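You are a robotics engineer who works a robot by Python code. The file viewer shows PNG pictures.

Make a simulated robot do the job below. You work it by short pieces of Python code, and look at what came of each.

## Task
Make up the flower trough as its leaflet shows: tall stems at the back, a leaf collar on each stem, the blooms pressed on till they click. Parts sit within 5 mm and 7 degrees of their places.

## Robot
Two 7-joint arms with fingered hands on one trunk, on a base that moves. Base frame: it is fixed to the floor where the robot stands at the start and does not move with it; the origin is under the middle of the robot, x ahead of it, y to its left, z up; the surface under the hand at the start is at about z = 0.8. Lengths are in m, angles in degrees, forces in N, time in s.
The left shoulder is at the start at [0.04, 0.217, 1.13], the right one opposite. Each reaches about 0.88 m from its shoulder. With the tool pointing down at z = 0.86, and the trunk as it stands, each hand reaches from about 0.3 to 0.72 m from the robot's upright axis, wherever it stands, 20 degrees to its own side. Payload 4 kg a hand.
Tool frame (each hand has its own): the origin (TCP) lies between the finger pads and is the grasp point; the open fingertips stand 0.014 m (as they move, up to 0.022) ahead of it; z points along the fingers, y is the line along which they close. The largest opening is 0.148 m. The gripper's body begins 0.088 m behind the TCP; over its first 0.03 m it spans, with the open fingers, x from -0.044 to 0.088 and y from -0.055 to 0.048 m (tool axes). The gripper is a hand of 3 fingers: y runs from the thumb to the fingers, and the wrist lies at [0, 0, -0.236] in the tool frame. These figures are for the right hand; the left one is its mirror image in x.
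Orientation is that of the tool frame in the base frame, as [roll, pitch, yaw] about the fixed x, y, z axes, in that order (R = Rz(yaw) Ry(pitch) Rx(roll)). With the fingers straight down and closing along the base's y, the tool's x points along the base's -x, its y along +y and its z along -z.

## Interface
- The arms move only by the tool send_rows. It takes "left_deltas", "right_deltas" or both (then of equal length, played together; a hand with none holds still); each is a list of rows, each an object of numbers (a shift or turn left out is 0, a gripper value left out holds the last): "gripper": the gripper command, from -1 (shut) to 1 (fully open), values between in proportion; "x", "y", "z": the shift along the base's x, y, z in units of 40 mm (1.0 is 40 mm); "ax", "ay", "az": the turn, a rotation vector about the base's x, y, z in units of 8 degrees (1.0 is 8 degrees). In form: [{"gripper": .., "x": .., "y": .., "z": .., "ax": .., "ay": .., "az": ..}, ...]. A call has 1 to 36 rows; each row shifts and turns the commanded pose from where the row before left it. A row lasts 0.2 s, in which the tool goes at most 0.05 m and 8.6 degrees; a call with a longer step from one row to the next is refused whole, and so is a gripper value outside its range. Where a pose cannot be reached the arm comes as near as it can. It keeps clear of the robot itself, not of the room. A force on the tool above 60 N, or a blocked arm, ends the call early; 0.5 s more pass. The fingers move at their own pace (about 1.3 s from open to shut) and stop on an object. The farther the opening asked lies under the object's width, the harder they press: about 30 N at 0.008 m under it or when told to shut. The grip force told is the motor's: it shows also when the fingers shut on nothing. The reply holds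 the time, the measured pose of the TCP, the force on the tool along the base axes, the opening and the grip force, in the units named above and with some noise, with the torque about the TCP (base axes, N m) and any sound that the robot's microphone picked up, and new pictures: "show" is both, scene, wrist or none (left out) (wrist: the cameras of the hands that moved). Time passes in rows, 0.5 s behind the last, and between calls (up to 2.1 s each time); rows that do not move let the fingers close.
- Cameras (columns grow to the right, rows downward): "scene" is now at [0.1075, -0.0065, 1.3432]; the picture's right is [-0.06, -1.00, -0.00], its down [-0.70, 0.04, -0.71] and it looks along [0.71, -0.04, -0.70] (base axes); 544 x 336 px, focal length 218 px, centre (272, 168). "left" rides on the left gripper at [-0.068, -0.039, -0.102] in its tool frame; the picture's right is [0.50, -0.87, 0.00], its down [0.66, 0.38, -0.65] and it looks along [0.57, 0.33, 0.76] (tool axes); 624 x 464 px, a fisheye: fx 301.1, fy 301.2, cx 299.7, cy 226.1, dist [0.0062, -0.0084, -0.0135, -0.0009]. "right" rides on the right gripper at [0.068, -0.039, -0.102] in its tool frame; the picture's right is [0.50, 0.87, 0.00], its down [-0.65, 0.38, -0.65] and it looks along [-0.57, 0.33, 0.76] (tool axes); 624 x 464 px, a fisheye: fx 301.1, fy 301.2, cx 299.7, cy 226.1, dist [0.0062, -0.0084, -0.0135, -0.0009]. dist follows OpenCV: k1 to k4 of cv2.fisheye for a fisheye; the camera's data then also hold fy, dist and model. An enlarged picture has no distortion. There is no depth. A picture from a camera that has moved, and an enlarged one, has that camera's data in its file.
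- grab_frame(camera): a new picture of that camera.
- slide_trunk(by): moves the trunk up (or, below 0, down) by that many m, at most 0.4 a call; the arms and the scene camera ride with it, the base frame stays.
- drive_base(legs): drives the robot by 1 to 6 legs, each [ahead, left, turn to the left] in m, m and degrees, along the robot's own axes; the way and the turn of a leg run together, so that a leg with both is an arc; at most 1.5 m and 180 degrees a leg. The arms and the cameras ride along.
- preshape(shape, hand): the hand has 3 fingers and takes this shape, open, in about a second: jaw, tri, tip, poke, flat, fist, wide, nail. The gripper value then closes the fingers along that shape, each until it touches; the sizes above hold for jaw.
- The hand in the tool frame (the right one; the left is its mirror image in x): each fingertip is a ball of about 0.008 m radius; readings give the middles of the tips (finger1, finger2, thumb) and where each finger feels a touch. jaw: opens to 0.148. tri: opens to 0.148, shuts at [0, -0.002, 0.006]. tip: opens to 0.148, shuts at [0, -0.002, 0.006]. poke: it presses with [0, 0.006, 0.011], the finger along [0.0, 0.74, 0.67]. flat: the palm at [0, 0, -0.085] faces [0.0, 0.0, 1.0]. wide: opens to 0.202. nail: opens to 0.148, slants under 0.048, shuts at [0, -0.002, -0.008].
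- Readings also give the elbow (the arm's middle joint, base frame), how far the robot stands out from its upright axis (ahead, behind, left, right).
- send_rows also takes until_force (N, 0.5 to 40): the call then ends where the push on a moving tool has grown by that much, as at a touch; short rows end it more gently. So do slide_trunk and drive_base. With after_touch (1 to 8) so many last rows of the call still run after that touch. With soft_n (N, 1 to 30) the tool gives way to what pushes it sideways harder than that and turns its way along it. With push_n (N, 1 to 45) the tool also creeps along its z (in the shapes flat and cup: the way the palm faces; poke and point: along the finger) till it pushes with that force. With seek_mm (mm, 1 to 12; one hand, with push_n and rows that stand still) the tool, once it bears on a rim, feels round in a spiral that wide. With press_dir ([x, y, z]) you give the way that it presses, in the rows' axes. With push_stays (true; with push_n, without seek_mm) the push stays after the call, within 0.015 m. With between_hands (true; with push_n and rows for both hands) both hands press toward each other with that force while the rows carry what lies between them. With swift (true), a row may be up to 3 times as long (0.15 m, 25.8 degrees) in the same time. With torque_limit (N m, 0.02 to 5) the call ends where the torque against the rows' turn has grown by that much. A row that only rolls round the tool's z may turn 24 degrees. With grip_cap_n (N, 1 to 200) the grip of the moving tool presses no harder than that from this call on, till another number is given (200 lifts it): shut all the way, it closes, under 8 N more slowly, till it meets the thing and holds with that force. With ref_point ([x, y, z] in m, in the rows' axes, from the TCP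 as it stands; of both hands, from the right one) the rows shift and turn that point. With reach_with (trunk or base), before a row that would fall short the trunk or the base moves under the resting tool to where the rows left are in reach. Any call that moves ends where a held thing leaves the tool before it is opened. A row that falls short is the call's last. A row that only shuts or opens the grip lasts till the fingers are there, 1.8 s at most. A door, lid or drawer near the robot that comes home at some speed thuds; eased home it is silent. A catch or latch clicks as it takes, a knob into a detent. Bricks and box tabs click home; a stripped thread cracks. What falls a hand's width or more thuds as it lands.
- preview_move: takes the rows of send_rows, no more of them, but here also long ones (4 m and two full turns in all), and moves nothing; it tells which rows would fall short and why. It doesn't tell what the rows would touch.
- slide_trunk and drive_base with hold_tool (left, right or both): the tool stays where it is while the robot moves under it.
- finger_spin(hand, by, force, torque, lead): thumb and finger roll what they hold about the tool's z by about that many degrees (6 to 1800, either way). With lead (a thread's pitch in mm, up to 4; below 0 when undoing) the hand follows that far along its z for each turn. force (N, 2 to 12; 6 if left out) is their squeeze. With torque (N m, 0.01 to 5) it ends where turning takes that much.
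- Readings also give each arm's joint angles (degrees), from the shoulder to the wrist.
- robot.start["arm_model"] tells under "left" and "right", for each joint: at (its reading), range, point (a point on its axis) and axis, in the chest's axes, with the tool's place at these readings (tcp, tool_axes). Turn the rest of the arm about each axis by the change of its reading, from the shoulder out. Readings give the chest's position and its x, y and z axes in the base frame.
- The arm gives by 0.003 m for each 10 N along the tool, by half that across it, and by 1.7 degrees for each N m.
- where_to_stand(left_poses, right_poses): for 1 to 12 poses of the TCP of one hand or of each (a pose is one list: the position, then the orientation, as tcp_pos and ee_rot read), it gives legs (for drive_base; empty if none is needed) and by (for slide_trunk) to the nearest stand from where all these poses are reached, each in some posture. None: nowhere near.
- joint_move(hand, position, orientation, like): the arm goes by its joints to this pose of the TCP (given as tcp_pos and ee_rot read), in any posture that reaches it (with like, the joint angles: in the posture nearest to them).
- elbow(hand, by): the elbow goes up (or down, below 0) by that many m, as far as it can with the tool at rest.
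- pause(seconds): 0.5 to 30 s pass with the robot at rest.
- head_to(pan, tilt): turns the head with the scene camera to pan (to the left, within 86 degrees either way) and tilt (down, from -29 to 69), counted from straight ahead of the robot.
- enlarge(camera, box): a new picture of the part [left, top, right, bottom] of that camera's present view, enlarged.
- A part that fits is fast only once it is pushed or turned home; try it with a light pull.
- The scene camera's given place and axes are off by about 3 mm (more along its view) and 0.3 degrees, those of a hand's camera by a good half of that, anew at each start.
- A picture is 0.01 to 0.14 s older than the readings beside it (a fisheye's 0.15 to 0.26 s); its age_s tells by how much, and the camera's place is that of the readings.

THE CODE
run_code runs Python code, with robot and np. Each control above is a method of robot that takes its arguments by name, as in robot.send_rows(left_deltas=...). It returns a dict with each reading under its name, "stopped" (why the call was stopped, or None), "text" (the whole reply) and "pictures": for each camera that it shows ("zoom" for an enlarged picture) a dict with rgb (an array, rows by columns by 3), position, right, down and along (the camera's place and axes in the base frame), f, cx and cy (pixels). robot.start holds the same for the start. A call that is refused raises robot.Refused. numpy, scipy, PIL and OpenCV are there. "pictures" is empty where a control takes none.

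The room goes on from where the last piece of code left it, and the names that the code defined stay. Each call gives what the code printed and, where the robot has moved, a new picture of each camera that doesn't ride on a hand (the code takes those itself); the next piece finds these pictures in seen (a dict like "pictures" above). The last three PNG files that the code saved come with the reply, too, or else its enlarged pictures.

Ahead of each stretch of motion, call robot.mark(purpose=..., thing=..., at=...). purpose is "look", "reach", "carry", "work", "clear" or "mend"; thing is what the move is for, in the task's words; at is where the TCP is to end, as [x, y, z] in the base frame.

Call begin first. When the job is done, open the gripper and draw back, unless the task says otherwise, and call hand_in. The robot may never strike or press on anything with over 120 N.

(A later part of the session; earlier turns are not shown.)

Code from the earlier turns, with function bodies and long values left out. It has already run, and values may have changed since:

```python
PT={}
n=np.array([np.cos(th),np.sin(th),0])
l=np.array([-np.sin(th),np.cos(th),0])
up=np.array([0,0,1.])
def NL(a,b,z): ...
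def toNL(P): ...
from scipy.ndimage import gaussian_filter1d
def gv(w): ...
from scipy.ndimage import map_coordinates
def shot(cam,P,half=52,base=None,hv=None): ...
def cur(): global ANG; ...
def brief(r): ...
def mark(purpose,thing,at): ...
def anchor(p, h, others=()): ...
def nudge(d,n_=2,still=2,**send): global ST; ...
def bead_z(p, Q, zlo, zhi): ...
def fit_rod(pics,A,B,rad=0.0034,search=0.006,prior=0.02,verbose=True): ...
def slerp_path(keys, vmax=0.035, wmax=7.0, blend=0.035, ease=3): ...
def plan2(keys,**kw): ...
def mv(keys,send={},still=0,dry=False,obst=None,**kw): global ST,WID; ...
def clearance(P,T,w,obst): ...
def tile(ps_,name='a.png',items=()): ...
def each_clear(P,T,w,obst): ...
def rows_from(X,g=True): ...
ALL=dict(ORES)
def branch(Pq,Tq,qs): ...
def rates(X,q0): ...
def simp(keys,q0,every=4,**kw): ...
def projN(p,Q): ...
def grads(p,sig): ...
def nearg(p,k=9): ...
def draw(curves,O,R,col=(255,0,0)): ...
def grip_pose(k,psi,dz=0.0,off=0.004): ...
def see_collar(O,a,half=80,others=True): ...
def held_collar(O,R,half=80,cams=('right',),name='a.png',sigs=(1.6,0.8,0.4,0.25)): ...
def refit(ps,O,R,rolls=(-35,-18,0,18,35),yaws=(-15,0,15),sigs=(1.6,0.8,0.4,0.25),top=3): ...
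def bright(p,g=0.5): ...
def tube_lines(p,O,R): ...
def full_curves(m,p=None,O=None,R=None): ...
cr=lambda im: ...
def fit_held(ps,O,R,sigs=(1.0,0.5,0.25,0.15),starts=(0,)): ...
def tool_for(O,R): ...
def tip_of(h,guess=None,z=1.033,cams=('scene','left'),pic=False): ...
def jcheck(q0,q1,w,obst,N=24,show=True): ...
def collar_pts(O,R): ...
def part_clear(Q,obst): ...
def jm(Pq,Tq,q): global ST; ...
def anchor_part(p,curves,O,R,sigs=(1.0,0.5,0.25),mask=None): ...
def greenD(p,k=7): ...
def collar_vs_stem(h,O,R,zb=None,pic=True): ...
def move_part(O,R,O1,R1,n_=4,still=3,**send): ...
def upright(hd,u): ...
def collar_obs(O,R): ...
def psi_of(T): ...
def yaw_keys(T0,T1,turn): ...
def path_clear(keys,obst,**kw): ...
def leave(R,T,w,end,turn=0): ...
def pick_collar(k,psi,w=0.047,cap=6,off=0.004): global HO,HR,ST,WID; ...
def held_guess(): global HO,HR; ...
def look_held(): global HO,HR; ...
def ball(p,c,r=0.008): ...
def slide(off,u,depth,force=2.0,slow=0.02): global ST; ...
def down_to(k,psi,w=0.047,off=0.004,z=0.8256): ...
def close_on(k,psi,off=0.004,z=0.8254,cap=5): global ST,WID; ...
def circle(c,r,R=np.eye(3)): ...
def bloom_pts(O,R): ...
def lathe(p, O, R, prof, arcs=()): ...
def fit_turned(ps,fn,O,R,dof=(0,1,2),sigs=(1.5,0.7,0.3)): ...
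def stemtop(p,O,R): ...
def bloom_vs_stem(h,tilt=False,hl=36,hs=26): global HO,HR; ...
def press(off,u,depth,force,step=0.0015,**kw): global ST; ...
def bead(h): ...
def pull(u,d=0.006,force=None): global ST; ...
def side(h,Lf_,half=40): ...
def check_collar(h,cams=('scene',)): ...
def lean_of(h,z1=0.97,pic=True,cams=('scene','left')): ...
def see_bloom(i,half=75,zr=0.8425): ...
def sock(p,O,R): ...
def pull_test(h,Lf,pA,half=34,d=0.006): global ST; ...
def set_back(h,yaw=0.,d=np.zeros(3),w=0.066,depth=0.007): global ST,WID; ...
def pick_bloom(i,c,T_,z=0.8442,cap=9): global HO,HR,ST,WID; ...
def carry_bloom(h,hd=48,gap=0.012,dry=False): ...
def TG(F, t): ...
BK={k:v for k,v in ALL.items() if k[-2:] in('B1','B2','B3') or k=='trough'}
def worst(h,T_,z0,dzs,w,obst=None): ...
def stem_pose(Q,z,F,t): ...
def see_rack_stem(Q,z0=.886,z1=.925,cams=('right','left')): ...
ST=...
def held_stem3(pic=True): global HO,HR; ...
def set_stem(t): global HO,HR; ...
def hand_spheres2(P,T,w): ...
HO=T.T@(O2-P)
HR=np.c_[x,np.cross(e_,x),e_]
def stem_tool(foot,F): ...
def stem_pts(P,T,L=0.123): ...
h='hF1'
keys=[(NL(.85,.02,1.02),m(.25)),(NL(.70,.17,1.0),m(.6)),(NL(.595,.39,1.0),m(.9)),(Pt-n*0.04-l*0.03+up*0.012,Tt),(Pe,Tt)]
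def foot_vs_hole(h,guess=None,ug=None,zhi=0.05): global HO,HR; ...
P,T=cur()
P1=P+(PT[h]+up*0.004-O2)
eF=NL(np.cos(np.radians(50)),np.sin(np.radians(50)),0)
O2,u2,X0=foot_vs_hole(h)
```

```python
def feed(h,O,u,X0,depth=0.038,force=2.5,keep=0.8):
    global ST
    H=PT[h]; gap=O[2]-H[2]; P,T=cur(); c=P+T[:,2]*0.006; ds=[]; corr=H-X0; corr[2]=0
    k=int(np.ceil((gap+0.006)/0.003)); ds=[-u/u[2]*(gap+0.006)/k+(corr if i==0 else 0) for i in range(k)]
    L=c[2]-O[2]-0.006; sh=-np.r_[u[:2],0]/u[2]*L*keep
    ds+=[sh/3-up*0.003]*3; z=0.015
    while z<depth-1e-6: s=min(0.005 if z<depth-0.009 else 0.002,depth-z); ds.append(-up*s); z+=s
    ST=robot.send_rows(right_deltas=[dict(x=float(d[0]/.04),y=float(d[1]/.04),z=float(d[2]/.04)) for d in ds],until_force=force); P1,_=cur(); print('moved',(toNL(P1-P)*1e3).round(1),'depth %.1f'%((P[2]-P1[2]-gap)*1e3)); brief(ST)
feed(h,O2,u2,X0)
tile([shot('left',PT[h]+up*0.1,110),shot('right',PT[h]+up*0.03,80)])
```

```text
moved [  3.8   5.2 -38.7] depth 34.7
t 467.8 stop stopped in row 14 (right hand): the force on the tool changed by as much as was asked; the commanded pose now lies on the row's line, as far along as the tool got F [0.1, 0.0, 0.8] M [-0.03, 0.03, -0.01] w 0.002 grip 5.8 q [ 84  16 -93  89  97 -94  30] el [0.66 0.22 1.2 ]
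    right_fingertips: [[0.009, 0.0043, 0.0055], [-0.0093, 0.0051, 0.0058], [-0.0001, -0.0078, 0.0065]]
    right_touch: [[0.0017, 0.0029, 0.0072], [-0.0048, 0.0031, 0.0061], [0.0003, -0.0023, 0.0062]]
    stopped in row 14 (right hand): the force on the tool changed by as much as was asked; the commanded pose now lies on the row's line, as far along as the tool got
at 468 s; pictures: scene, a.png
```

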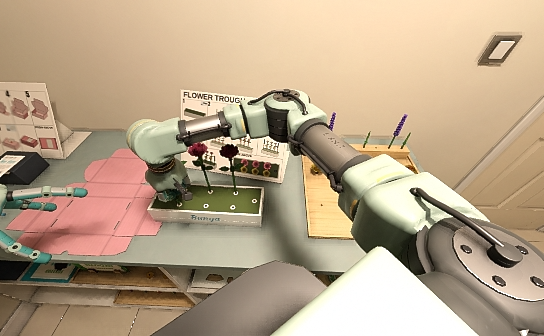

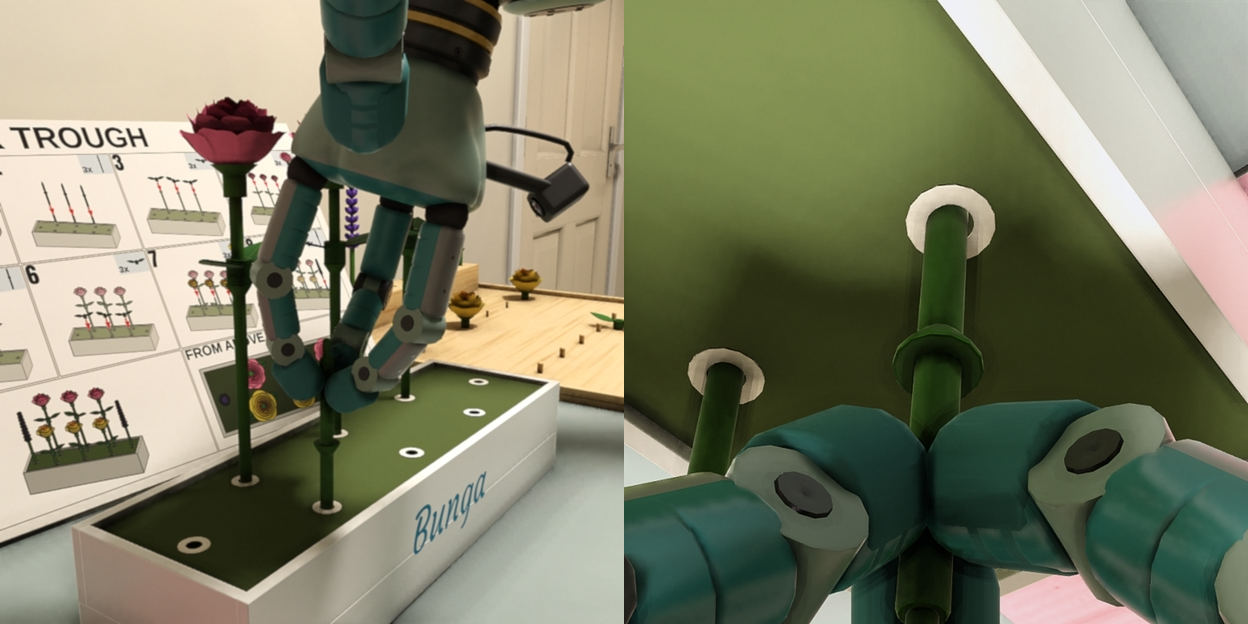

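```python
def short_obs(h): return (np.array([PT[h]+up*s for s in np.linspace(0,0.088,30)]),0.0045)
ALL['F1']=short_obs('hF1')
P,T=cur(); eo=NL(np.cos(np.radians(170)),np.sin(np.radians(170)),0); S5=NL(.9735,-.111,.853)
Ph,Th=stem_pose(S5,.915+0.04,-8,30); m=yaw_keys(T,Th,-58)
keys=[(P+eo*0.012+up*0.008,T,0.022),(P+eo*0.04+up*0.035,T,0.024),(NL(.595,.38,1.0),m(.1),0.028),(NL(.70,.15,1.02),m(.45),0.028),(NL(.88,-.08,1.02),m(.85),0.028),(Ph+up*0.02-n*0.01,Th,0.028),(Ph,Th,0.028)]
WID=0.022; X=path_clear(keys,ALL,blend=0.02,vmax=0.04); simp([(P,T,.02)]+keys,ST['right_joint angles'],blend=0.02,vmax=0.04)
print([each_clear(x[0],x[1],x[2],{k:ALL[k] for k in ('F1','cB1','pB1')}) for x in X[:5]])
```

```text
25 rows {'s5': (14.2, 25), 'B1': (28.4, 0), 'B2': (39.6, 0), 'cB1': (5.6, 0), 'cB2': (35.4, 0), 'pB1': (9.4, 0), 'pB2': (25.4, 0), 'pB3': (27.0, 8), 'F1': (-0.4, 1)}
   0 [0.65 0.55 0.94] [ 84  16 -92  88  97 -94  29] el [0.66 0.23 1.19]
   4 [0.6  0.49 0.99] [ 91  23 -95 109 102 -99  47] el [0.68 0.19 1.24]
   8 [0.61 0.34 1.  ] [  96   44  -99  135  102 -101   59] el [0.69 0.05 1.26]
   12 [0.68 0.2  1.02] [  97   72  -98  141  100 -101   49] el [ 0.64 -0.11  1.25]
   16 [0.76 0.07 1.02] [ 97  92 -97 129  97 -93  27] el [ 0.56 -0.21  1.23]
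   20 [ 0.86 -0.05  1.02] [ 98  98 -97 106  94 -84   8] el [ 0.53 -0.23  1.23]
   24 [ 0.96 -0.11  0.97] [  93   86 -105   75   91  -64   -2] el [ 0.59 -0.18  1.23]
   25 [ 0.97 -0.11  0.96] [  92   84 -106   72   92  -61   -3] el [ 0.59 -0.18  1.23]
   rates [2. 7. 3. 9. 2. 6. 7.] err 0.0001
[{'F1': 2.1, 'cB1': 5.6, 'pB1': 9.4}, {'F1': -0.4, 'cB1': 17.3, 'pB1': 17.7}, {'F1': 12.3, 'cB1': 38.3, 'pB1': 38.7}, {'F1': 26.0, 'cB1': 53.0, 'pB1': 42.6}, {'F1': 51.5, 'cB1': 68.0, 'pB1': 49.8}]
at 468 s; pictures: none, as the robot has not moved
```

```python
WID=0.02; keys[0]=(P+eo*0.007+up*0.008,T,0.031); keys[1]=(P+eo*0.035+up*0.04,T,0.031)
X,rows=plan2(keys,blend=0.015,vmax=0.04,ease=4); print([each_clear(x[0],x[1],x[2],{k:ALL[k] for k in ('F1','cB1','pB1')}) for x in X[:5]],len(rows))
mark('clear','short stem',keys[2][0])
ST=robot.send_rows(right_deltas=[dict(gripper=gv(0.02))]+rows[:8]); brief(ST)
mark('reach','short stem',Ph-up*0.045)
ST=robot.send_rows(right_deltas=rows[8:]+[{},{}]); WID=0.028; brief(ST)
G,u=see_rack_stem(S5)
for h_ in ('hB1','hB2','hB3'): lean_of(h_,pic=False)
lean_of('hF1',z1=0.895,pic=False); print(bead_z(shot('left',PT['hF1']+up*.04,44),PT['hF1'],.885,.915)); check_collar('hB1');
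```

```text
[{'F1': 1.2, 'cB1': 5.8, 'pB1': 9.4}, {'F1': 2.2, 'cB1': 13.0, 'pB1': 14.0}, {'F1': 6.4, 'cB1': 27.0, 'pB1': 28.2}, {'F1': 22.3, 'cB1': 41.4, 'pB1': 38.6}, {'F1': 34.9, 'cB1': 57.5, 'pB1': 38.0}] 26
t 471.1 stop None F [-0.2, -0.2, 0.2] M [-0.05, 0.03, -0.01] w 0.0286 grip 0.1 q [  97   41 -100  134  102 -100   60] el [0.69 0.08 1.26]
    right_fingertips: [[0.0191, 0.0114, 0.0053], [-0.0187, 0.0111, 0.006], [0.0005, -0.0236, 0.0063]]
t 475.4 stop None F [0.3, 0.3, 0.6] M [0.04, 0.02, 0.03] w 0.0286 grip 0.2 q [  89   85 -102   74   90  -62   -2] el [ 0.59 -0.18  1.22]
    right_mean force: [0.17, -0.19, 0.07]
    right_fingertips: [[0.0191, 0.0114, 0.0053], [-0.0187, 0.0111, 0.006], [0.0005, -0.0236, 0.0063]]
    [('right', 'r3.20', 'sc1.84', 'w1.00', [0.0, 0.0]), ('left', 'r3.75', 'sc0.59', 'w0.99', [-0.0, -0.0])]
stem at .915 [ 0.9683 -0.1099  0.915 ] lean [-2.9  0.5] from tips middle (n,l,z) mm [ -5.9   2.7 -37.8]
hB1 lean (n,l) deg [ 0.04 -0.45] offset at hole [-0.5 -0.4  0. ]
hB2 lean (n,l) deg [-0.07 -0.47] offset at hole [ 0.4 -0.4  0. ]
hB3 lean (n,l) deg [-0.06 -0.79] offset at hole [-0.2 -0.5  0. ]
hF1 lean (n,l) deg [-0.02 -1.44] offset at hole [ 0.3 -0.4  0. ]
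(np.float64(0.9040499999999978), np.float32(13.291188))
hB1 collar [0.705  0.5495 0.9794] heading 87.9 sc 1.35
at 475 s; pictures: scene, a.png
```

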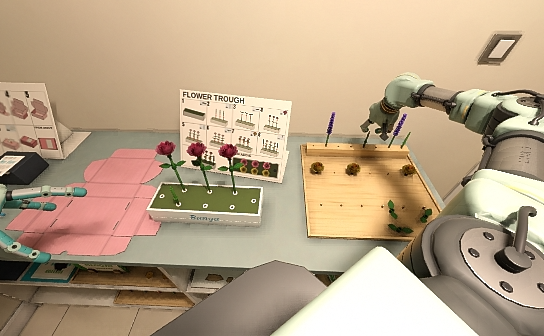

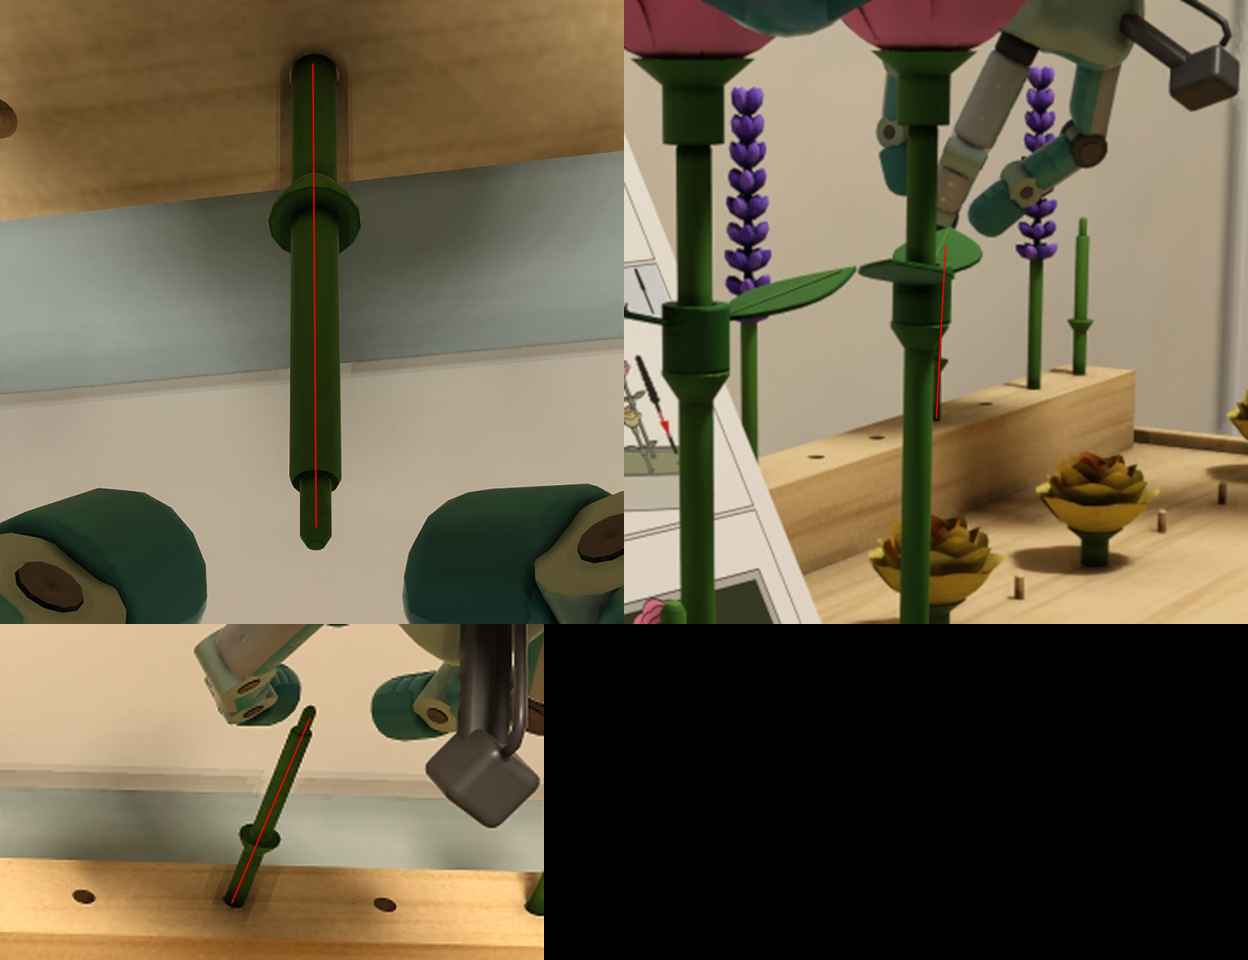

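```python
def shortc(p,O,R):
    cs=lathe(p,O,R,[(2.0,-9.3,2.0,-1.3),(3.4,-50,3.4,-10.2),(3.4,-80,3.4,-64)],[(3.3,-9.8)]); v=R.T@(p['position']-O); a=np.arctan2(v[1],v[0])
    b=a+np.pi+np.linspace(-1.2,1.2,14); cs.append(np.c_[1.3*np.cos(b),1.3*np.sin(b),0*b]*1e-3)
    b=a+np.linspace(-2.3,2.3,50); cs.append(np.c_[6.3*np.cos(b),6.3*np.sin(b),0*b-55.6]*1e-3); return cs
def see_short(Q,zt=0.9358,half=70):
    p=shot('right',np.r_[Q[:2],.905],half); best=None
    for dn in (0,-0.003,0.003):
        o,r,sc=fit_turned([p],shortc,np.r_[Q[:2],zt]+n*dn,np.eye(3),dof=(0,1),sigs=(1.5,0.7))
        o,r,sc=fit_turned([p],shortc,o,r,dof=(0,1,3,4),sigs=(0.6,0.3,0.2))
        if best is None or sc>best[2]: best=(o,r,sc)
    o,r,sc=best; u=r[:,2]; G=o+u*(.915-o[2])/u[2]; P,T=cur()
    print('stem at .915',toNL(G),'lean',np.degrees(toNL(u)[:2]).round(1),'sc %.2f'%sc,'from tips middle (n,l,z) mm',(toNL(G-P-T[:,2]*.006)*1e3).round(1))
    tile([p],items=draw(shortc(p,o,r),o,r)); return G,u
G,u=see_short(NL(.972,-.110,.9))
```

```text
stem at .915 [ 0.976  -0.1109  0.915 ] lean [-0.6  0.1] sc 1.19 from tips middle (n,l,z) mm [  1.8   1.8 -37.8]
at 475 s; pictures: a.png
```

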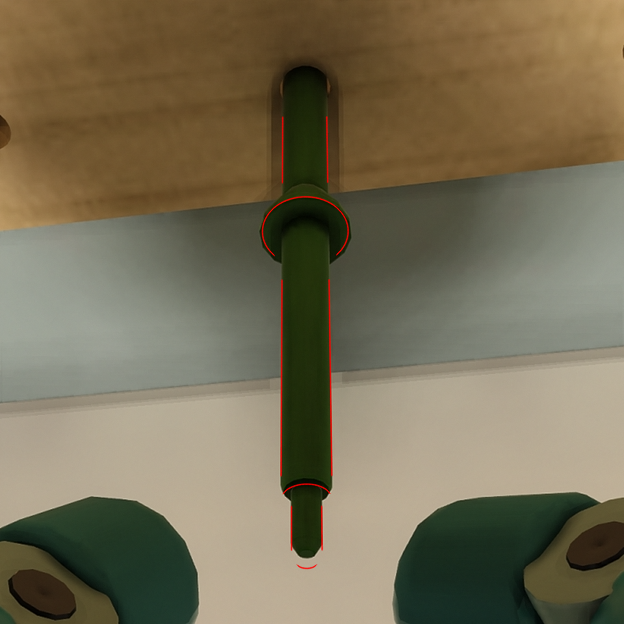

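```python
Pg,Tg=stem_pose(G-n*0.001,.912,-8,30)
mv([(Pg+up*0.025,Tg,0.028),(Pg,Tg,0.026)],vmax=0.015,ease=2,blend=0.01,still=2,obst={k:ALL[k] for k in ('s7','rack')})
G,u=see_short(G,zt=0.9352)
```

```text
least clearance 44.8 mm ('rack', [18.0, 10.0, 6.0]) row 4 of 4
rows 6 at [ 0.9716 -0.1074  0.9177] err mm [-0.4  3.1  0.5]
t 477.5 stop None F [-1.2, 0.0, 1.0] M [0.0, 0.02, 0.02] w 0.027 grip 0.2 q [  85   83 -107   72   88  -53   -1] el [ 0.6  -0.17  1.22]
    right_mean force: [-0.21, 0.07, -0.16]
    right_fingertips: [[0.0182, 0.0115, 0.0056], [-0.0184, 0.0105, 0.0059], [0.0007, -0.022, 0.006]]
stem at .915 [ 0.9762 -0.109   0.915 ] lean [-2.3  0.3] sc 1.32 from tips middle (n,l,z) mm [ 1.6 -1.2  2.5]
at 477 s; pictures: scene, a.png
```

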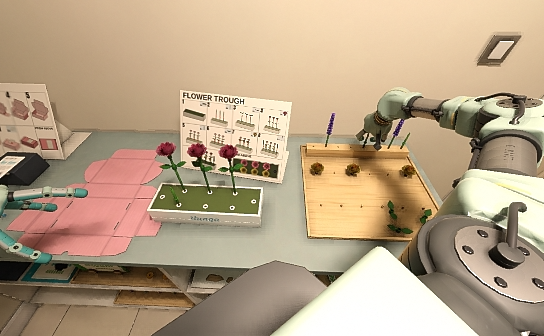

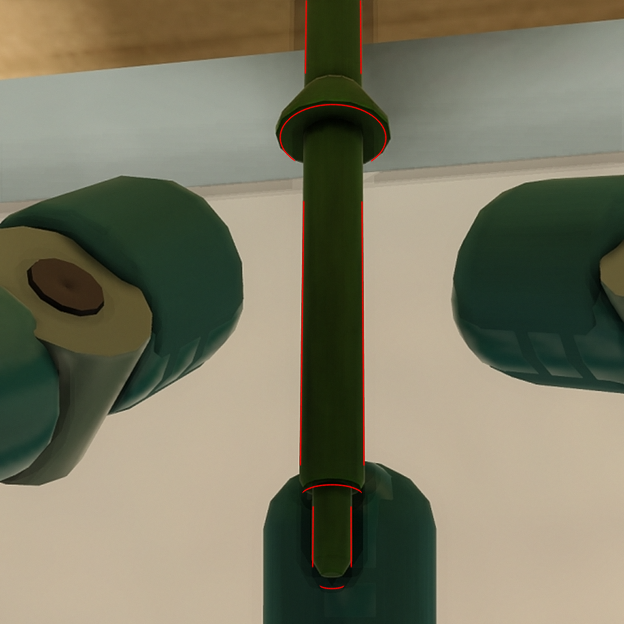

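```python
d=n*0.0001-l*0.0018-up*0.0015
ST=robot.send_rows(right_deltas=[dict(x=float(d[0]/.04),y=float(d[1]/.04),z=float(d[2]/.04)),{},dict(gripper=-1.0),{},{}],grip_cap_n=6); WID=0.; brief(ST)
tile([shot('right',G,70)])
```

```text
t 479.7 stop None F [-0.1, 0.5, -0.3] M [0.0, 0.05, 0.01] w 0.0022 grip 4.4 q [  85   83 -107   71   89  -52   -2] el [ 0.6  -0.17  1.22]
    right_mean force: [0.04, -0.1, 0.07]
    right_fingertips: [[0.0086, 0.0055, 0.0061], [-0.0088, 0.0059, 0.0063], [-0.0005, -0.0088, 0.0062]]
    right_touch: [[0.0037, 0.0019, 0.0069], [-0.0037, 0.0035, 0.0039], [-0.0003, -0.0043, 0.0075]]
at 480 s; pictures: scene, a.png
```

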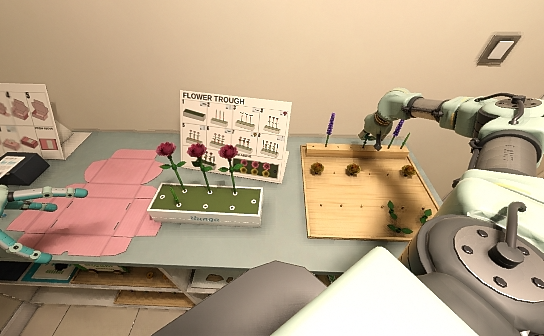

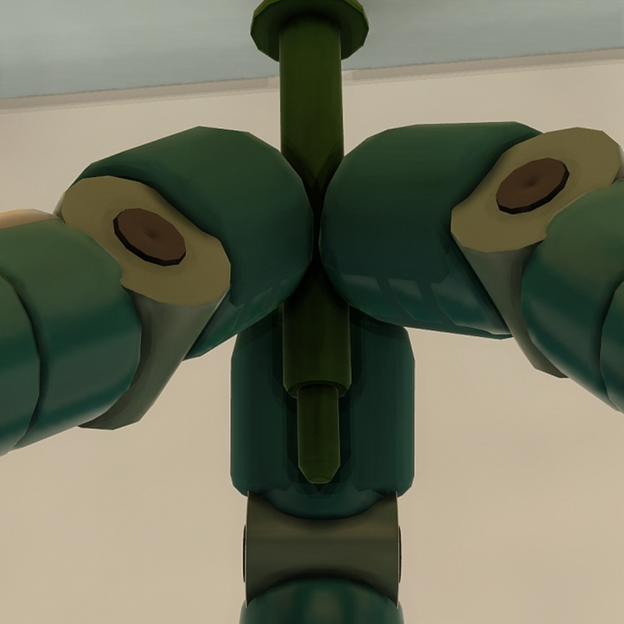

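```python
def carry_short(h,key,dry=False):
    P,T=cur(); set_stem(12); Tt=TG(50,17); Pt=PT[h]+up*0.016-Tt@HO; l_=toNL(Pt)[1]; F0=(psi_of(T)-60+21+180)%360-180; m=yaw_keys(T,Tt,50-F0); OB={k:v for k,v in ALL.items() if k!=key}
    keys=[(P+up*0.05,T),(P+up*0.078-n*0.012,T),(NL(.86,toNL(P)[1]*0.6,1.02),m(.25)),(NL(.71,.14,1.0),m(.6)),(NL(.61,min(.39,l_-0.09),1.0),m(.9)),(Pt-n*0.03-l*0.025+up*0.01,Tt),(Pt-n*0.003,Tt)]
    X,rows=plan2(keys[1:],blend=0.03); 
    X=slerp_path([(P,T,0.)]+[k+(0.,) for k in keys[:1]],vmax=0.014,ease=2)[:-1]+slerp_path([k+(0.,) for k in keys],blend=0.02,ease=2); rows=rows_from(X,g=False)+[{},{}]
    Q,rt,e=rates(X,ST['right_joint angles']); print(len(rows),Q[-1].round(),Q[:,3].max().round(),round(e,4),'hand',min((round(clearance(x[0],x[1],0.002,OB)[0]*1e3),clearance(x[0],x[1],0.002,OB)[1]) for x in X),[part_clear(stem_pts(x[0],x[1]),OB) for x in X[5::2]])
    print(robot.preview_move(right_deltas=rows)['text'][:120]); return rows,Pt
rows,Pt=carry_short('hF2','s5')
```

```text
30 [ 91.  30. -96. 109. 101. -93.  36.] 138.0 0.0001 hand (13, 'pB2') [(17, 'rack'), (47, 'rack'), (70, 'b3'), (63, 'b3'), (76, 'b1'), (83, 'b1'), (78, 'tray'), (90, 'end'), (34, 'trough'), (24, 'trough'), (24, 'trough'), (17, 'trough')]
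every row is in reach
right fingertips at the last pose, as now bent (base frame): [[0.753, 0.205, 0.98], [0.77, 0.205,
at 480 s; pictures: scene
```

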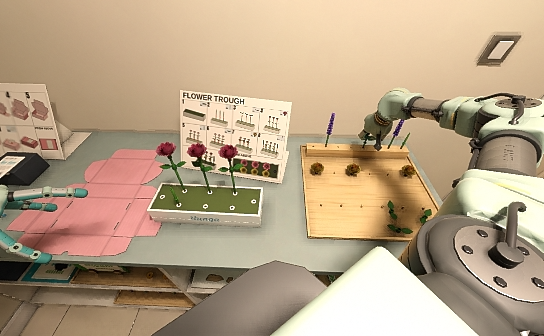

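```python
h='hF2'; mark('carry','short stem',Pt-up*0.052); ST=robot.send_rows(right_deltas=rows); brief(ST); ALL.pop('s5')
O2,u2=held_stem3(pic=False); O2,u2,X0=foot_vs_hole(h,O2,u2)
```

```text
t 486.1 stop None F [0.2, 0.1, 0.5] M [0.0, 0.0, -0.04] w 0.0041 grip 6.1 q [ 93  31 -95 111 103 -94  37] el [0.69 0.14 1.24]
    right_mean force: [0.18, 0.05, -0.02]
    right_fingertips: [[0.0074, 0.0036, 0.0052], [-0.0087, 0.0053, 0.0065], [-0.0005, -0.0088, 0.0062]]
    right_touch: [[0.0028, 0.0011, 0.0058], [-0.0029, 0.0023, 0.0045], [-0.0003, -0.0029, 0.0062]]
    [('right', 'r3.55', 'sc2.07', 'w1.00', [0.0, 0.0]), ('left', 'r3.30', 'sc1.79', 'w1.00', [-0.0, -0.0])]
foot [0.6378 0.4657 0.8864] lean [-0.6 -3.7] angle to tool z 13.9
   anchor right [ 0.9 -2.2 -0.2]
   anchor left [0.7 0.  0.2]
    [('right', 'r3.55', 'sc2.03', 'w1.00', [-0.0, -0.0]), ('left', 'r3.30', 'sc1.89', 'w1.00', [-0.0, -0.0])]
   foot above mouth 14.1 mm lean [-0.6 -3.7] axis at mouth (n,l) mm [-9.09 -1.84  0.  ] foot [-9.23 -2.75 14.15] t 13.9
at 486 s; pictures: scene, a.png
```

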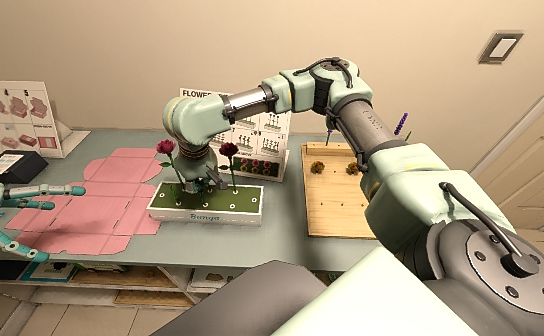

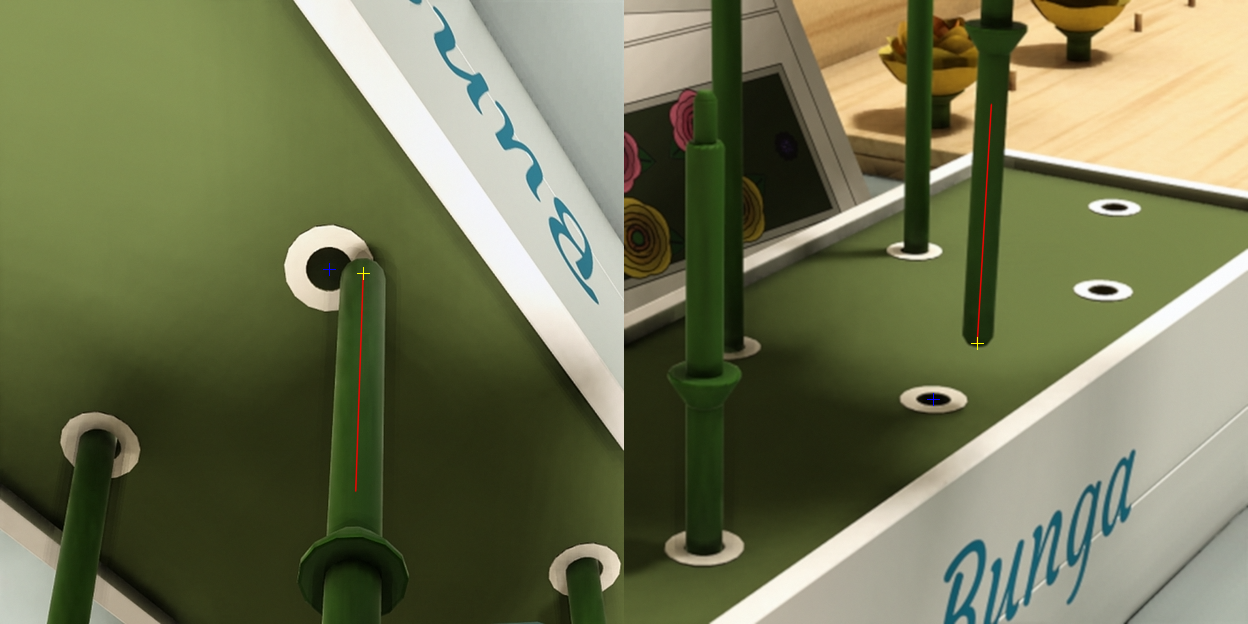

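```python
P,T=cur(); d=PT[h]+up*0.004-O2-eF*0.0004; print(clearance(P+d,T,0.002,BK))
nudge(d,n_=2,still=2)
O2,u2,X0=foot_vs_hole(h)
```

```text
(0.009239458304445034, 'pB2', [-34.0, 20.0, -65.0])
moved mm [  9.16  -2.12 -12.  ] z 0.9791
t 487.8 stop None F [0.2, 0.0, -0.1] M [0.0, -0.03, 0.01] w 0.0038 grip 6.3 q [ 91  31 -95 109 101 -93  35] el [0.69 0.14 1.23]
    right_mean force: [-0.03, -0.33, 0.23]
    right_fingertips: [[0.0074, 0.0036, 0.0052], [-0.0087, 0.0053, 0.0065], [-0.0005, -0.0088, 0.0062]]
    right_touch: [[0.0035, 0.0012, 0.0061], [-0.0038, 0.0025, 0.0053], [0.0, -0.003, 0.0061]]
   anchor right [ 2.5 -1.5  0.8]
   anchor left [ 0.8  0.1 -0. ]
    [('right', 'r3.55', 'sc1.96', 'w1.00', [0.0, 0.0]), ('left', 'r3.25', 'sc1.69', 'w1.00', [-0.0, 0.0])]
   foot above mouth 2.5 mm lean [ 0.7 -2.9] axis at mouth (n,l) mm [-0.98 -1.71  0.  ] foot [-0.95 -1.84  2.51] t 15.4
at 488 s; pictures: scene, a.png
```

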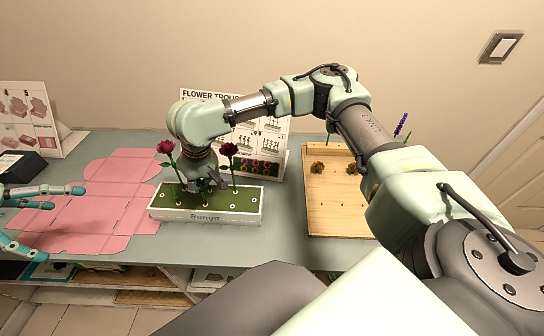

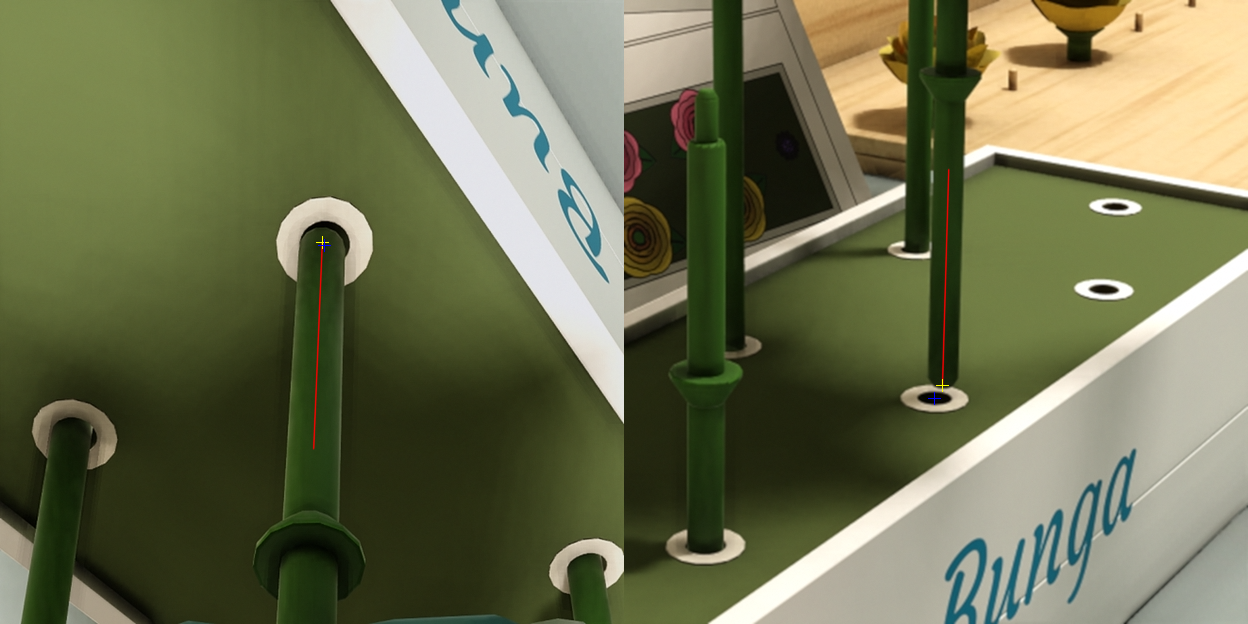

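```python
def feed(h,O,u,X0,depth=0.038,force=2.5,keep=0.8):
    global ST
    H=PT[h]; gap=O[2]-H[2]; P,T=cur(); c=P+T[:,2]*0.006; corr=H-X0; corr[2]=0
    k=int(np.ceil((gap+0.006)/0.003)); ds=[corr]+[-u/u[2]*(gap+0.006)/k]*k
    L=c[2]-O[2]-0.006; sh=-np.r_[u[:2],0]/u[2]*L*keep
    ds+=[sh/3-up*0.003]*3; z=0.015
    while z<depth-1e-6: s=min(0.005 if z<depth-0.009 else 0.002,depth-z); ds.append(-up*s); z+=s
    ST=robot.send_rows(right_deltas=[dict(x=float(d[0]/.04),y=float(d[1]/.04),z=float(d[2]/.04)) for d in ds],until_force=force); P1,_=cur(); print('moved',(toNL(P1-P)*1e3).round(1),'depth %.1f'%((P[2]-P1[2]-gap)*1e3)); brief(ST)
feed(h,O2,u2,X0)
P,T=cur(); print(each_clear(P,T,0.02,BK)); print(bead_z(shot('left',PT[h]+up*.04,44),PT[h],.885,.915))
tile([shot('left',PT[h]+up*0.1,100),shot('right',PT[h]+up*0.03,80)])
```

```text
moved [  3.5   7.3 -39.5] depth 37.0
t 491.6 stop stopped in row 14 (right hand): the force on the tool changed by as much as was asked; the commanded pose now lies on the row's line, as far along as the tool got F [-0.1, -0.6, 1.7] M [0.02, 0.02, 0.0] w 0.0041 grip 5.9 q [ 86  30 -96 107  96 -91  33] el [0.69 0.14 1.2 ]
    right_fingertips: [[0.0078, 0.0049, 0.0051], [-0.0087, 0.0053, 0.0065], [0.0001, -0.0086, 0.0053]]
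    right_touch: [[0.0035, 0.0021, 0.0062], [-0.0045, 0.0018, 0.0048], [0.0, -0.0035, 0.0056]]
    stopped in row 14 (right hand): the force on the tool changed by as much as was asked; the commanded pose now lies on the row's line, as far along as the tool got
{'B1': 51.0, 'B2': 27.2, 'trough': 50.1, 'B3': 38.5, 'cB1': 31.3, 'cB2': 18.2, 'cB3': 19.3, 'pB1': 54.8, 'pB2': 5.8, 'pB3': 22.2}
(np.float64(0.9013499999999981), np.float32(12.205294))
at 492 s; pictures: scene, a.png
```

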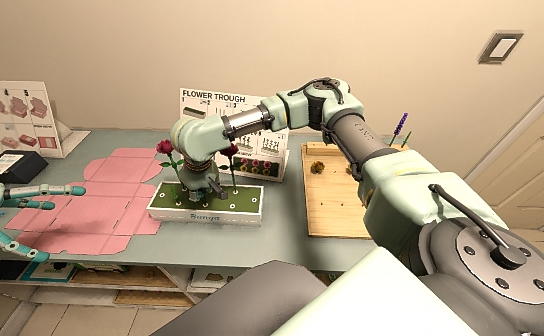

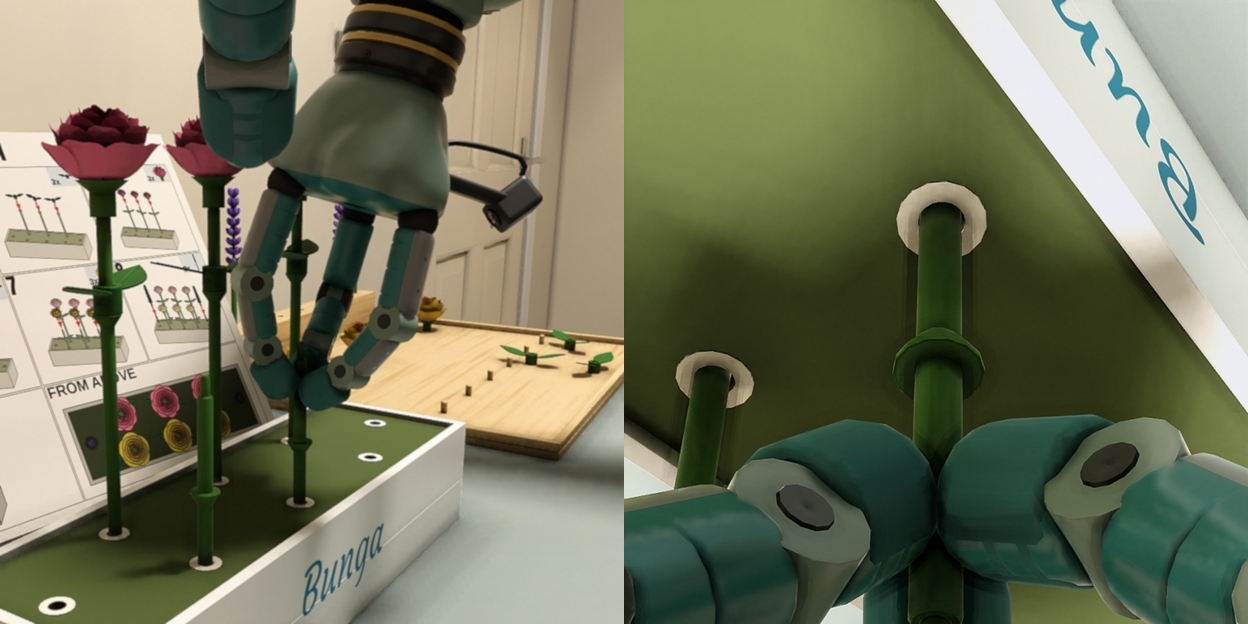

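```python
ALL['F2']=short_obs('hF2'); S8=NL(.975,-.2665,.853); S7=NL(.9755,-.2148,.853); S2=NL(.9755,.0435,.853)
ALL['s7']=(np.array([S7+up*z for z in np.linspace(0,0.148,38)]),0.011); ALL['s2']=(np.array([S2+up*z for z in np.linspace(0,0.148,38)]),0.011)
for t in (36,42,48):
    for F in (-5,5,12):
        P_,T_=stem_pose(S8,.911,F,t); best=None
        for sd_ in ([77,79,-112,40,141,-40,-64],[100,80,-135,45,120,-35,-40],[60,85,-90,45,120,-45,-50]):
            q,e=branch(P_,T_,sd_)
            if e<5e-4 and (best is None or abs(q[4])<abs(best[4])): best=q
        print(t,F,None if best is None else best.round(),[clearance(P_+up*dz,T_,0.026,{'s7':ALL['s7']})[0].__round__(4) for dz in (0,.03,.06)],round(clearance(P_,T_,0.026,{k:ALL[k] for k in ('rack','b6')})[0],3))
```

```text
36 -5 [ 59.  86. -89.  46. 123. -37. -56.] [0.0057, 0.0058, 0.0057] 0.043
36 5 [ 55.  84. -86.  37. 145. -43. -82.] [0.0125, 0.0125, 0.0125] 0.043
36 12 [ 54.  80. -83.  24. 157. -54. -96.] [0.0173, 0.0173, 0.0173] 0.043
42 -5 [ 57.  89. -91.  53. 119. -24. -54.] [0.0059, 0.0058, 0.0059] 0.042
42 5 [ 52.  88. -89.  45. 153. -30. -92.] [0.0126, 0.0126, 0.0126] 0.042
42 12 [  34.   84.  -65.   34.  161.  -42. -103.] [0.0174, 0.0174, 0.0174] 0.042
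48 -5 [ 102.   92. -139.   58.  106.  -13.  -47.] [0.0058, 0.0058, 0.0058] 0.041
48 5 None [0.0125, 0.0125, 0.0125] 0.041
48 12 [  -7.   83.  -21.   40.  161.  -36. -111.] [0.0171, 0.0171, 0.0171] 0.041
at 492 s; pictures: none, as the robot has not moved
```

```python
def off_short(): 
    P,T=cur(); return P,T,[(P+eo*0.007+up*0.008,T,0.031),(P+eo*0.035+up*0.04,T,0.031)]
P,T,keys=off_short(); Ph,Th=stem_pose(S8,.915+0.04,3,38); m=yaw_keys(T,Th,-47)
keys+=[(NL(.605,.32,1.0),m(.1),0.028),(NL(.71,.10,1.02),m(.4),0.028),(NL(.84,-.20,1.02),m(.85),0.028),(Ph+up*0.02-n*0.04-l*0.005,Th,0.028),(Ph,Th,0.028)]
WID=0.02; X=path_clear(keys,ALL,blend=0.015,vmax=0.04,ease=4); simp([(P,T,.02)]+keys,ST['right_joint angles'],blend=0.015,vmax=0.04,ease=4)
print(robot.preview_move(right_deltas=rows_from(X+slerp_path([(Ph,Th,.028),(Ph-up*0.045,Th,.028)],ease=1)[1:]))['text'][:300])
```

```text
27 rows {'s7': (11.0, 27), 's8': (10.8, 27), 'B2': (27.2, 0), 'B3': (38.5, 0), 'cB1': (31.3, 0), 'cB2': (18.2, 0), 'cB3': (19.3, 0), 'pB2': (5.8, 0), 'pB3': (22.2, 0), 'F2': (2.9, 0)}
   0 [0.65 0.47 0.94] [ 86  30 -95 106  96 -90  32] el [0.69 0.15 1.2 ]
   4 [0.61 0.42 0.99] [ 93  34 -97 121 101 -95  45] el [0.69 0.12 1.24]
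   8 [0.63 0.27 1.  ] [ 96  59 -98 141 100 -97  47] el [ 0.67 -0.04  1.25]
   12 [0.69 0.13 1.02] [ 93  89 -92 140  98 -91  23] el [ 0.57 -0.2   1.23]
   16 [ 0.76 -0.01  1.02] [ 95 109 -94 126  96 -80  -4] el [ 0.47 -0.26  1.22]
   20 [ 0.82 -0.15  1.02] [100 115 -96 104  99 -71 -27] el [ 0.43 -0.27  1.2 ]
   24 [ 0.92 -0.26  0.98] [ 107  103 -112   67  105  -55  -50] el [ 0.5  -0.25  1.2 ]
   27 [ 0.97 -0.27  0.96] [ 107   90 -130   47  130  -43  -69] el [ 0.57 -0.2   1.22]
   rates [ 3.  8.  8. 11. 10.  6.  7.] err 0.0074
every row is in reach
right fingertips at the last pose, as now bent (base frame): [[0.812, -0.588, 0.907], [0.82, -0.599, 0.915], [0.807, -0.604, 0.907]]
at 492 s; pictures: scene
```

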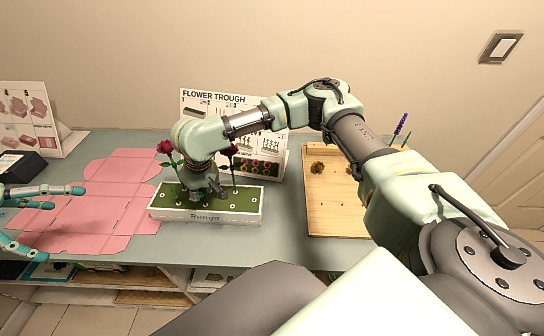

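```python
keys[2]=(NL(.615,.33,1.0),m(.1),0.028); keys[3]=(NL(.735,.12,1.02),m(.4),0.028)
X=path_clear(keys,ALL,blend=0.015,vmax=0.04,ease=4); X,rows=plan2(keys,blend=0.015,vmax=0.04,ease=4)
def two_marks(rows,first,k,m1,m2,last_w):
    global ST,WID
    mark(*m1); ST=robot.send_rows(right_deltas=first+rows[:k]); assert ST['stopped'] is None,ST['stopped']
    mark(*m2); ST=robot.send_rows(right_deltas=rows[k:]+[{},{}]); WID=last_w; brief(ST)
two_marks(rows,[dict(gripper=gv(0.02))],6,('clear','short stem',X[6][0]),('reach','short stem',Ph-up*0.045),0.028)
G,u=see_short(NL(.975,-.2665,.9),zt=0.9345); G_,u_=see_rack_stem(G)
pl=shot('left',(PT['hF1']+PT['hF2'])/2+up*.04,50); print([bead_z(pl,PT[k],.89,.915) for k in ('hF1','hF2')])
```

```text
27 rows {'s7': (11.0, 27), 's8': (10.8, 27), 'B2': (27.2, 0), 'B3': (38.5, 0), 'cB1': (31.3, 0), 'cB2': (18.2, 0), 'cB3': (19.3, 0), 'pB2': (5.8, 0), 'pB3': (22.2, 0), 'F2': (2.9, 0)}
t 500.0 stop None F [-0.6, -0.2, -0.2] M [-0.01, -0.01, 0.02] w 0.0277 grip 0.1 q [ 110   92 -129   50  123  -44  -64] el [ 0.56 -0.21  1.21]
    right_mean force: [0.2, 0.17, 0.0]
    right_fingertips: [[0.0194, 0.0109, 0.0057], [-0.0187, 0.0107, 0.0059], [0.0, -0.0218, 0.0054]]
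stem at .915 [ 0.9752 -0.2669  0.915 ] lean [-3.5 -0.2] sc 1.46 from tips middle (n,l,z) mm [  2.   -1.6 -40.3]
    [('right', 'r3.35', 'sc3.01', 'w1.00', [0.0, 0.0]), ('left', 'r3.15', 'sc2.09', 'w0.99', [-0.0, -0.0])]
stem at .915 [ 0.9736 -0.2669  0.915 ] lean [ 0.1 -0.1] from tips middle (n,l,z) mm [  0.3  -1.7 -40.3]
[(np.float64(0.9025499999999987), np.float32(13.345484)), (np.float64(0.9023999999999986), np.float32(13.505521))]
at 500 s; pictures: scene, a.png
```

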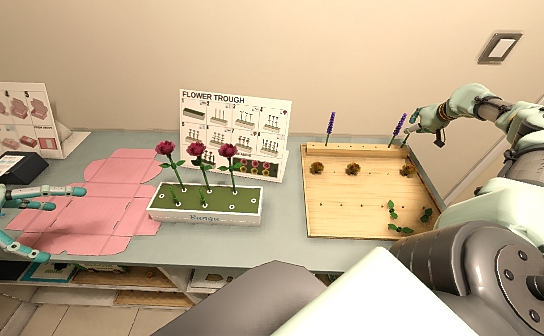

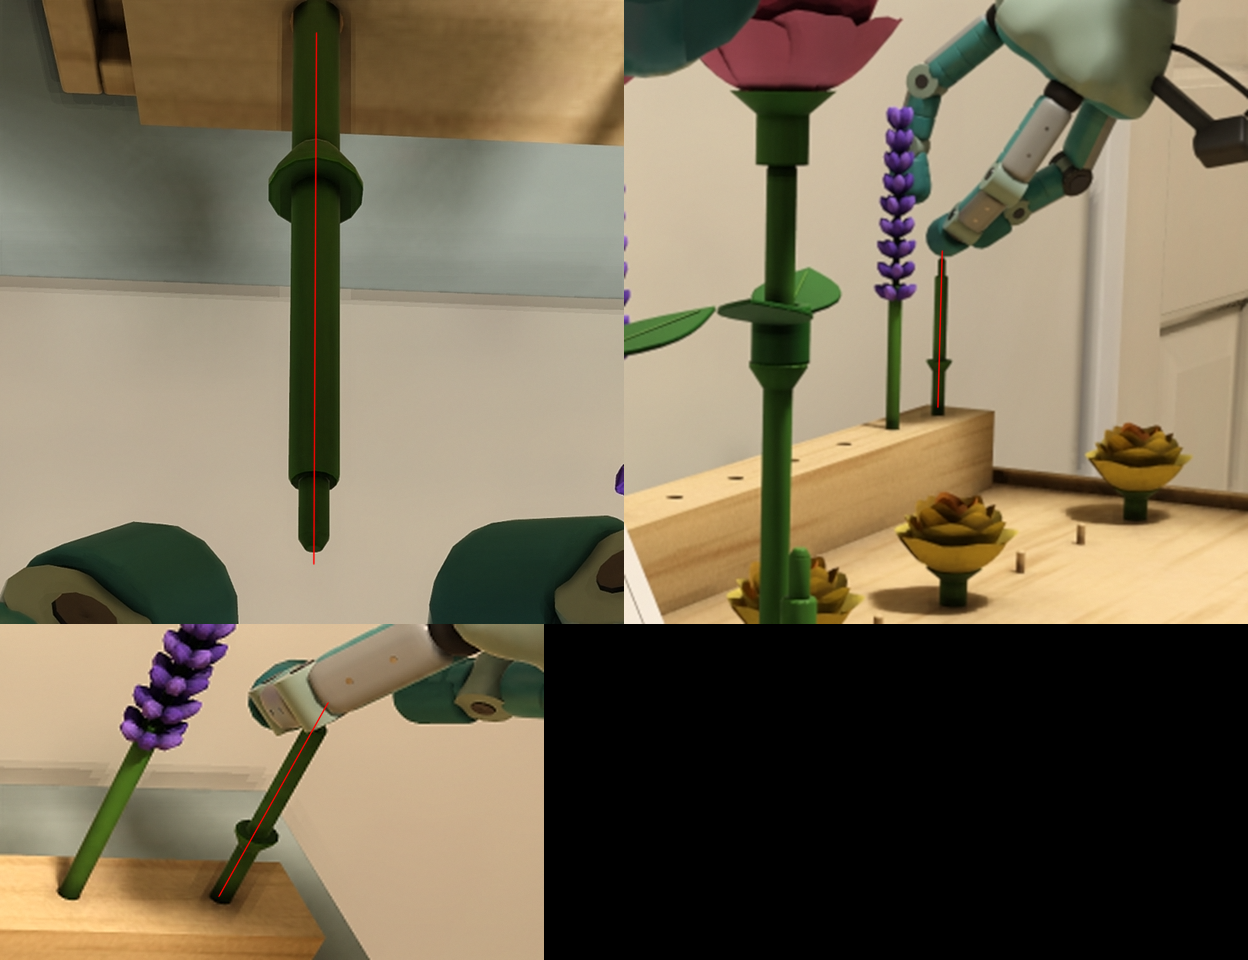

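```python
Pg,Tg=stem_pose((G+G_)/2-l*0.0012,.911,2,35)
mv([(Pg+up*0.025,Tg,0.028),(Pg,Tg,0.026)],vmax=0.015,ease=2,blend=0.01,still=2,obst={k:ALL[k] for k in ('s7','rack')})
G,u=see_rack_stem(G_,z0=.885,z1=.900)
```

```text
least clearance 11.6 mm ('s7', [30.0, 23.0, -7.0]) row 1 of 4
rows 6 at [ 0.9695 -0.2688  0.9157] err mm [-1.5 -0.6 -0.2]
t 501.3 stop None F [0.1, 0.2, 0.5] M [-0.02, -0.01, 0.02] w 0.0263 grip 0.2 q [  94   86 -130   43  145  -38  -76] el [ 0.58 -0.19  1.2 ]
    right_mean force: [0.01, 0.34, -0.6]
    right_fingertips: [[0.0179, 0.0102, 0.0069], [-0.0176, 0.0103, 0.0066], [0.0003, -0.0207, 0.0052]]
    [('right', 'r3.40', 'sc3.08', 'w1.00', [0.0, 0.0]), ('left', 'r3.20', 'sc0.82', 'w0.42', [0.0, 0.0])]
stem at .915 [ 0.9736 -0.2665  0.915 ] lean [-0.8 -0. ] from tips middle (n,l,z) mm [0.7 2.2 4.2]
at 501 s; pictures: scene, a.png
```

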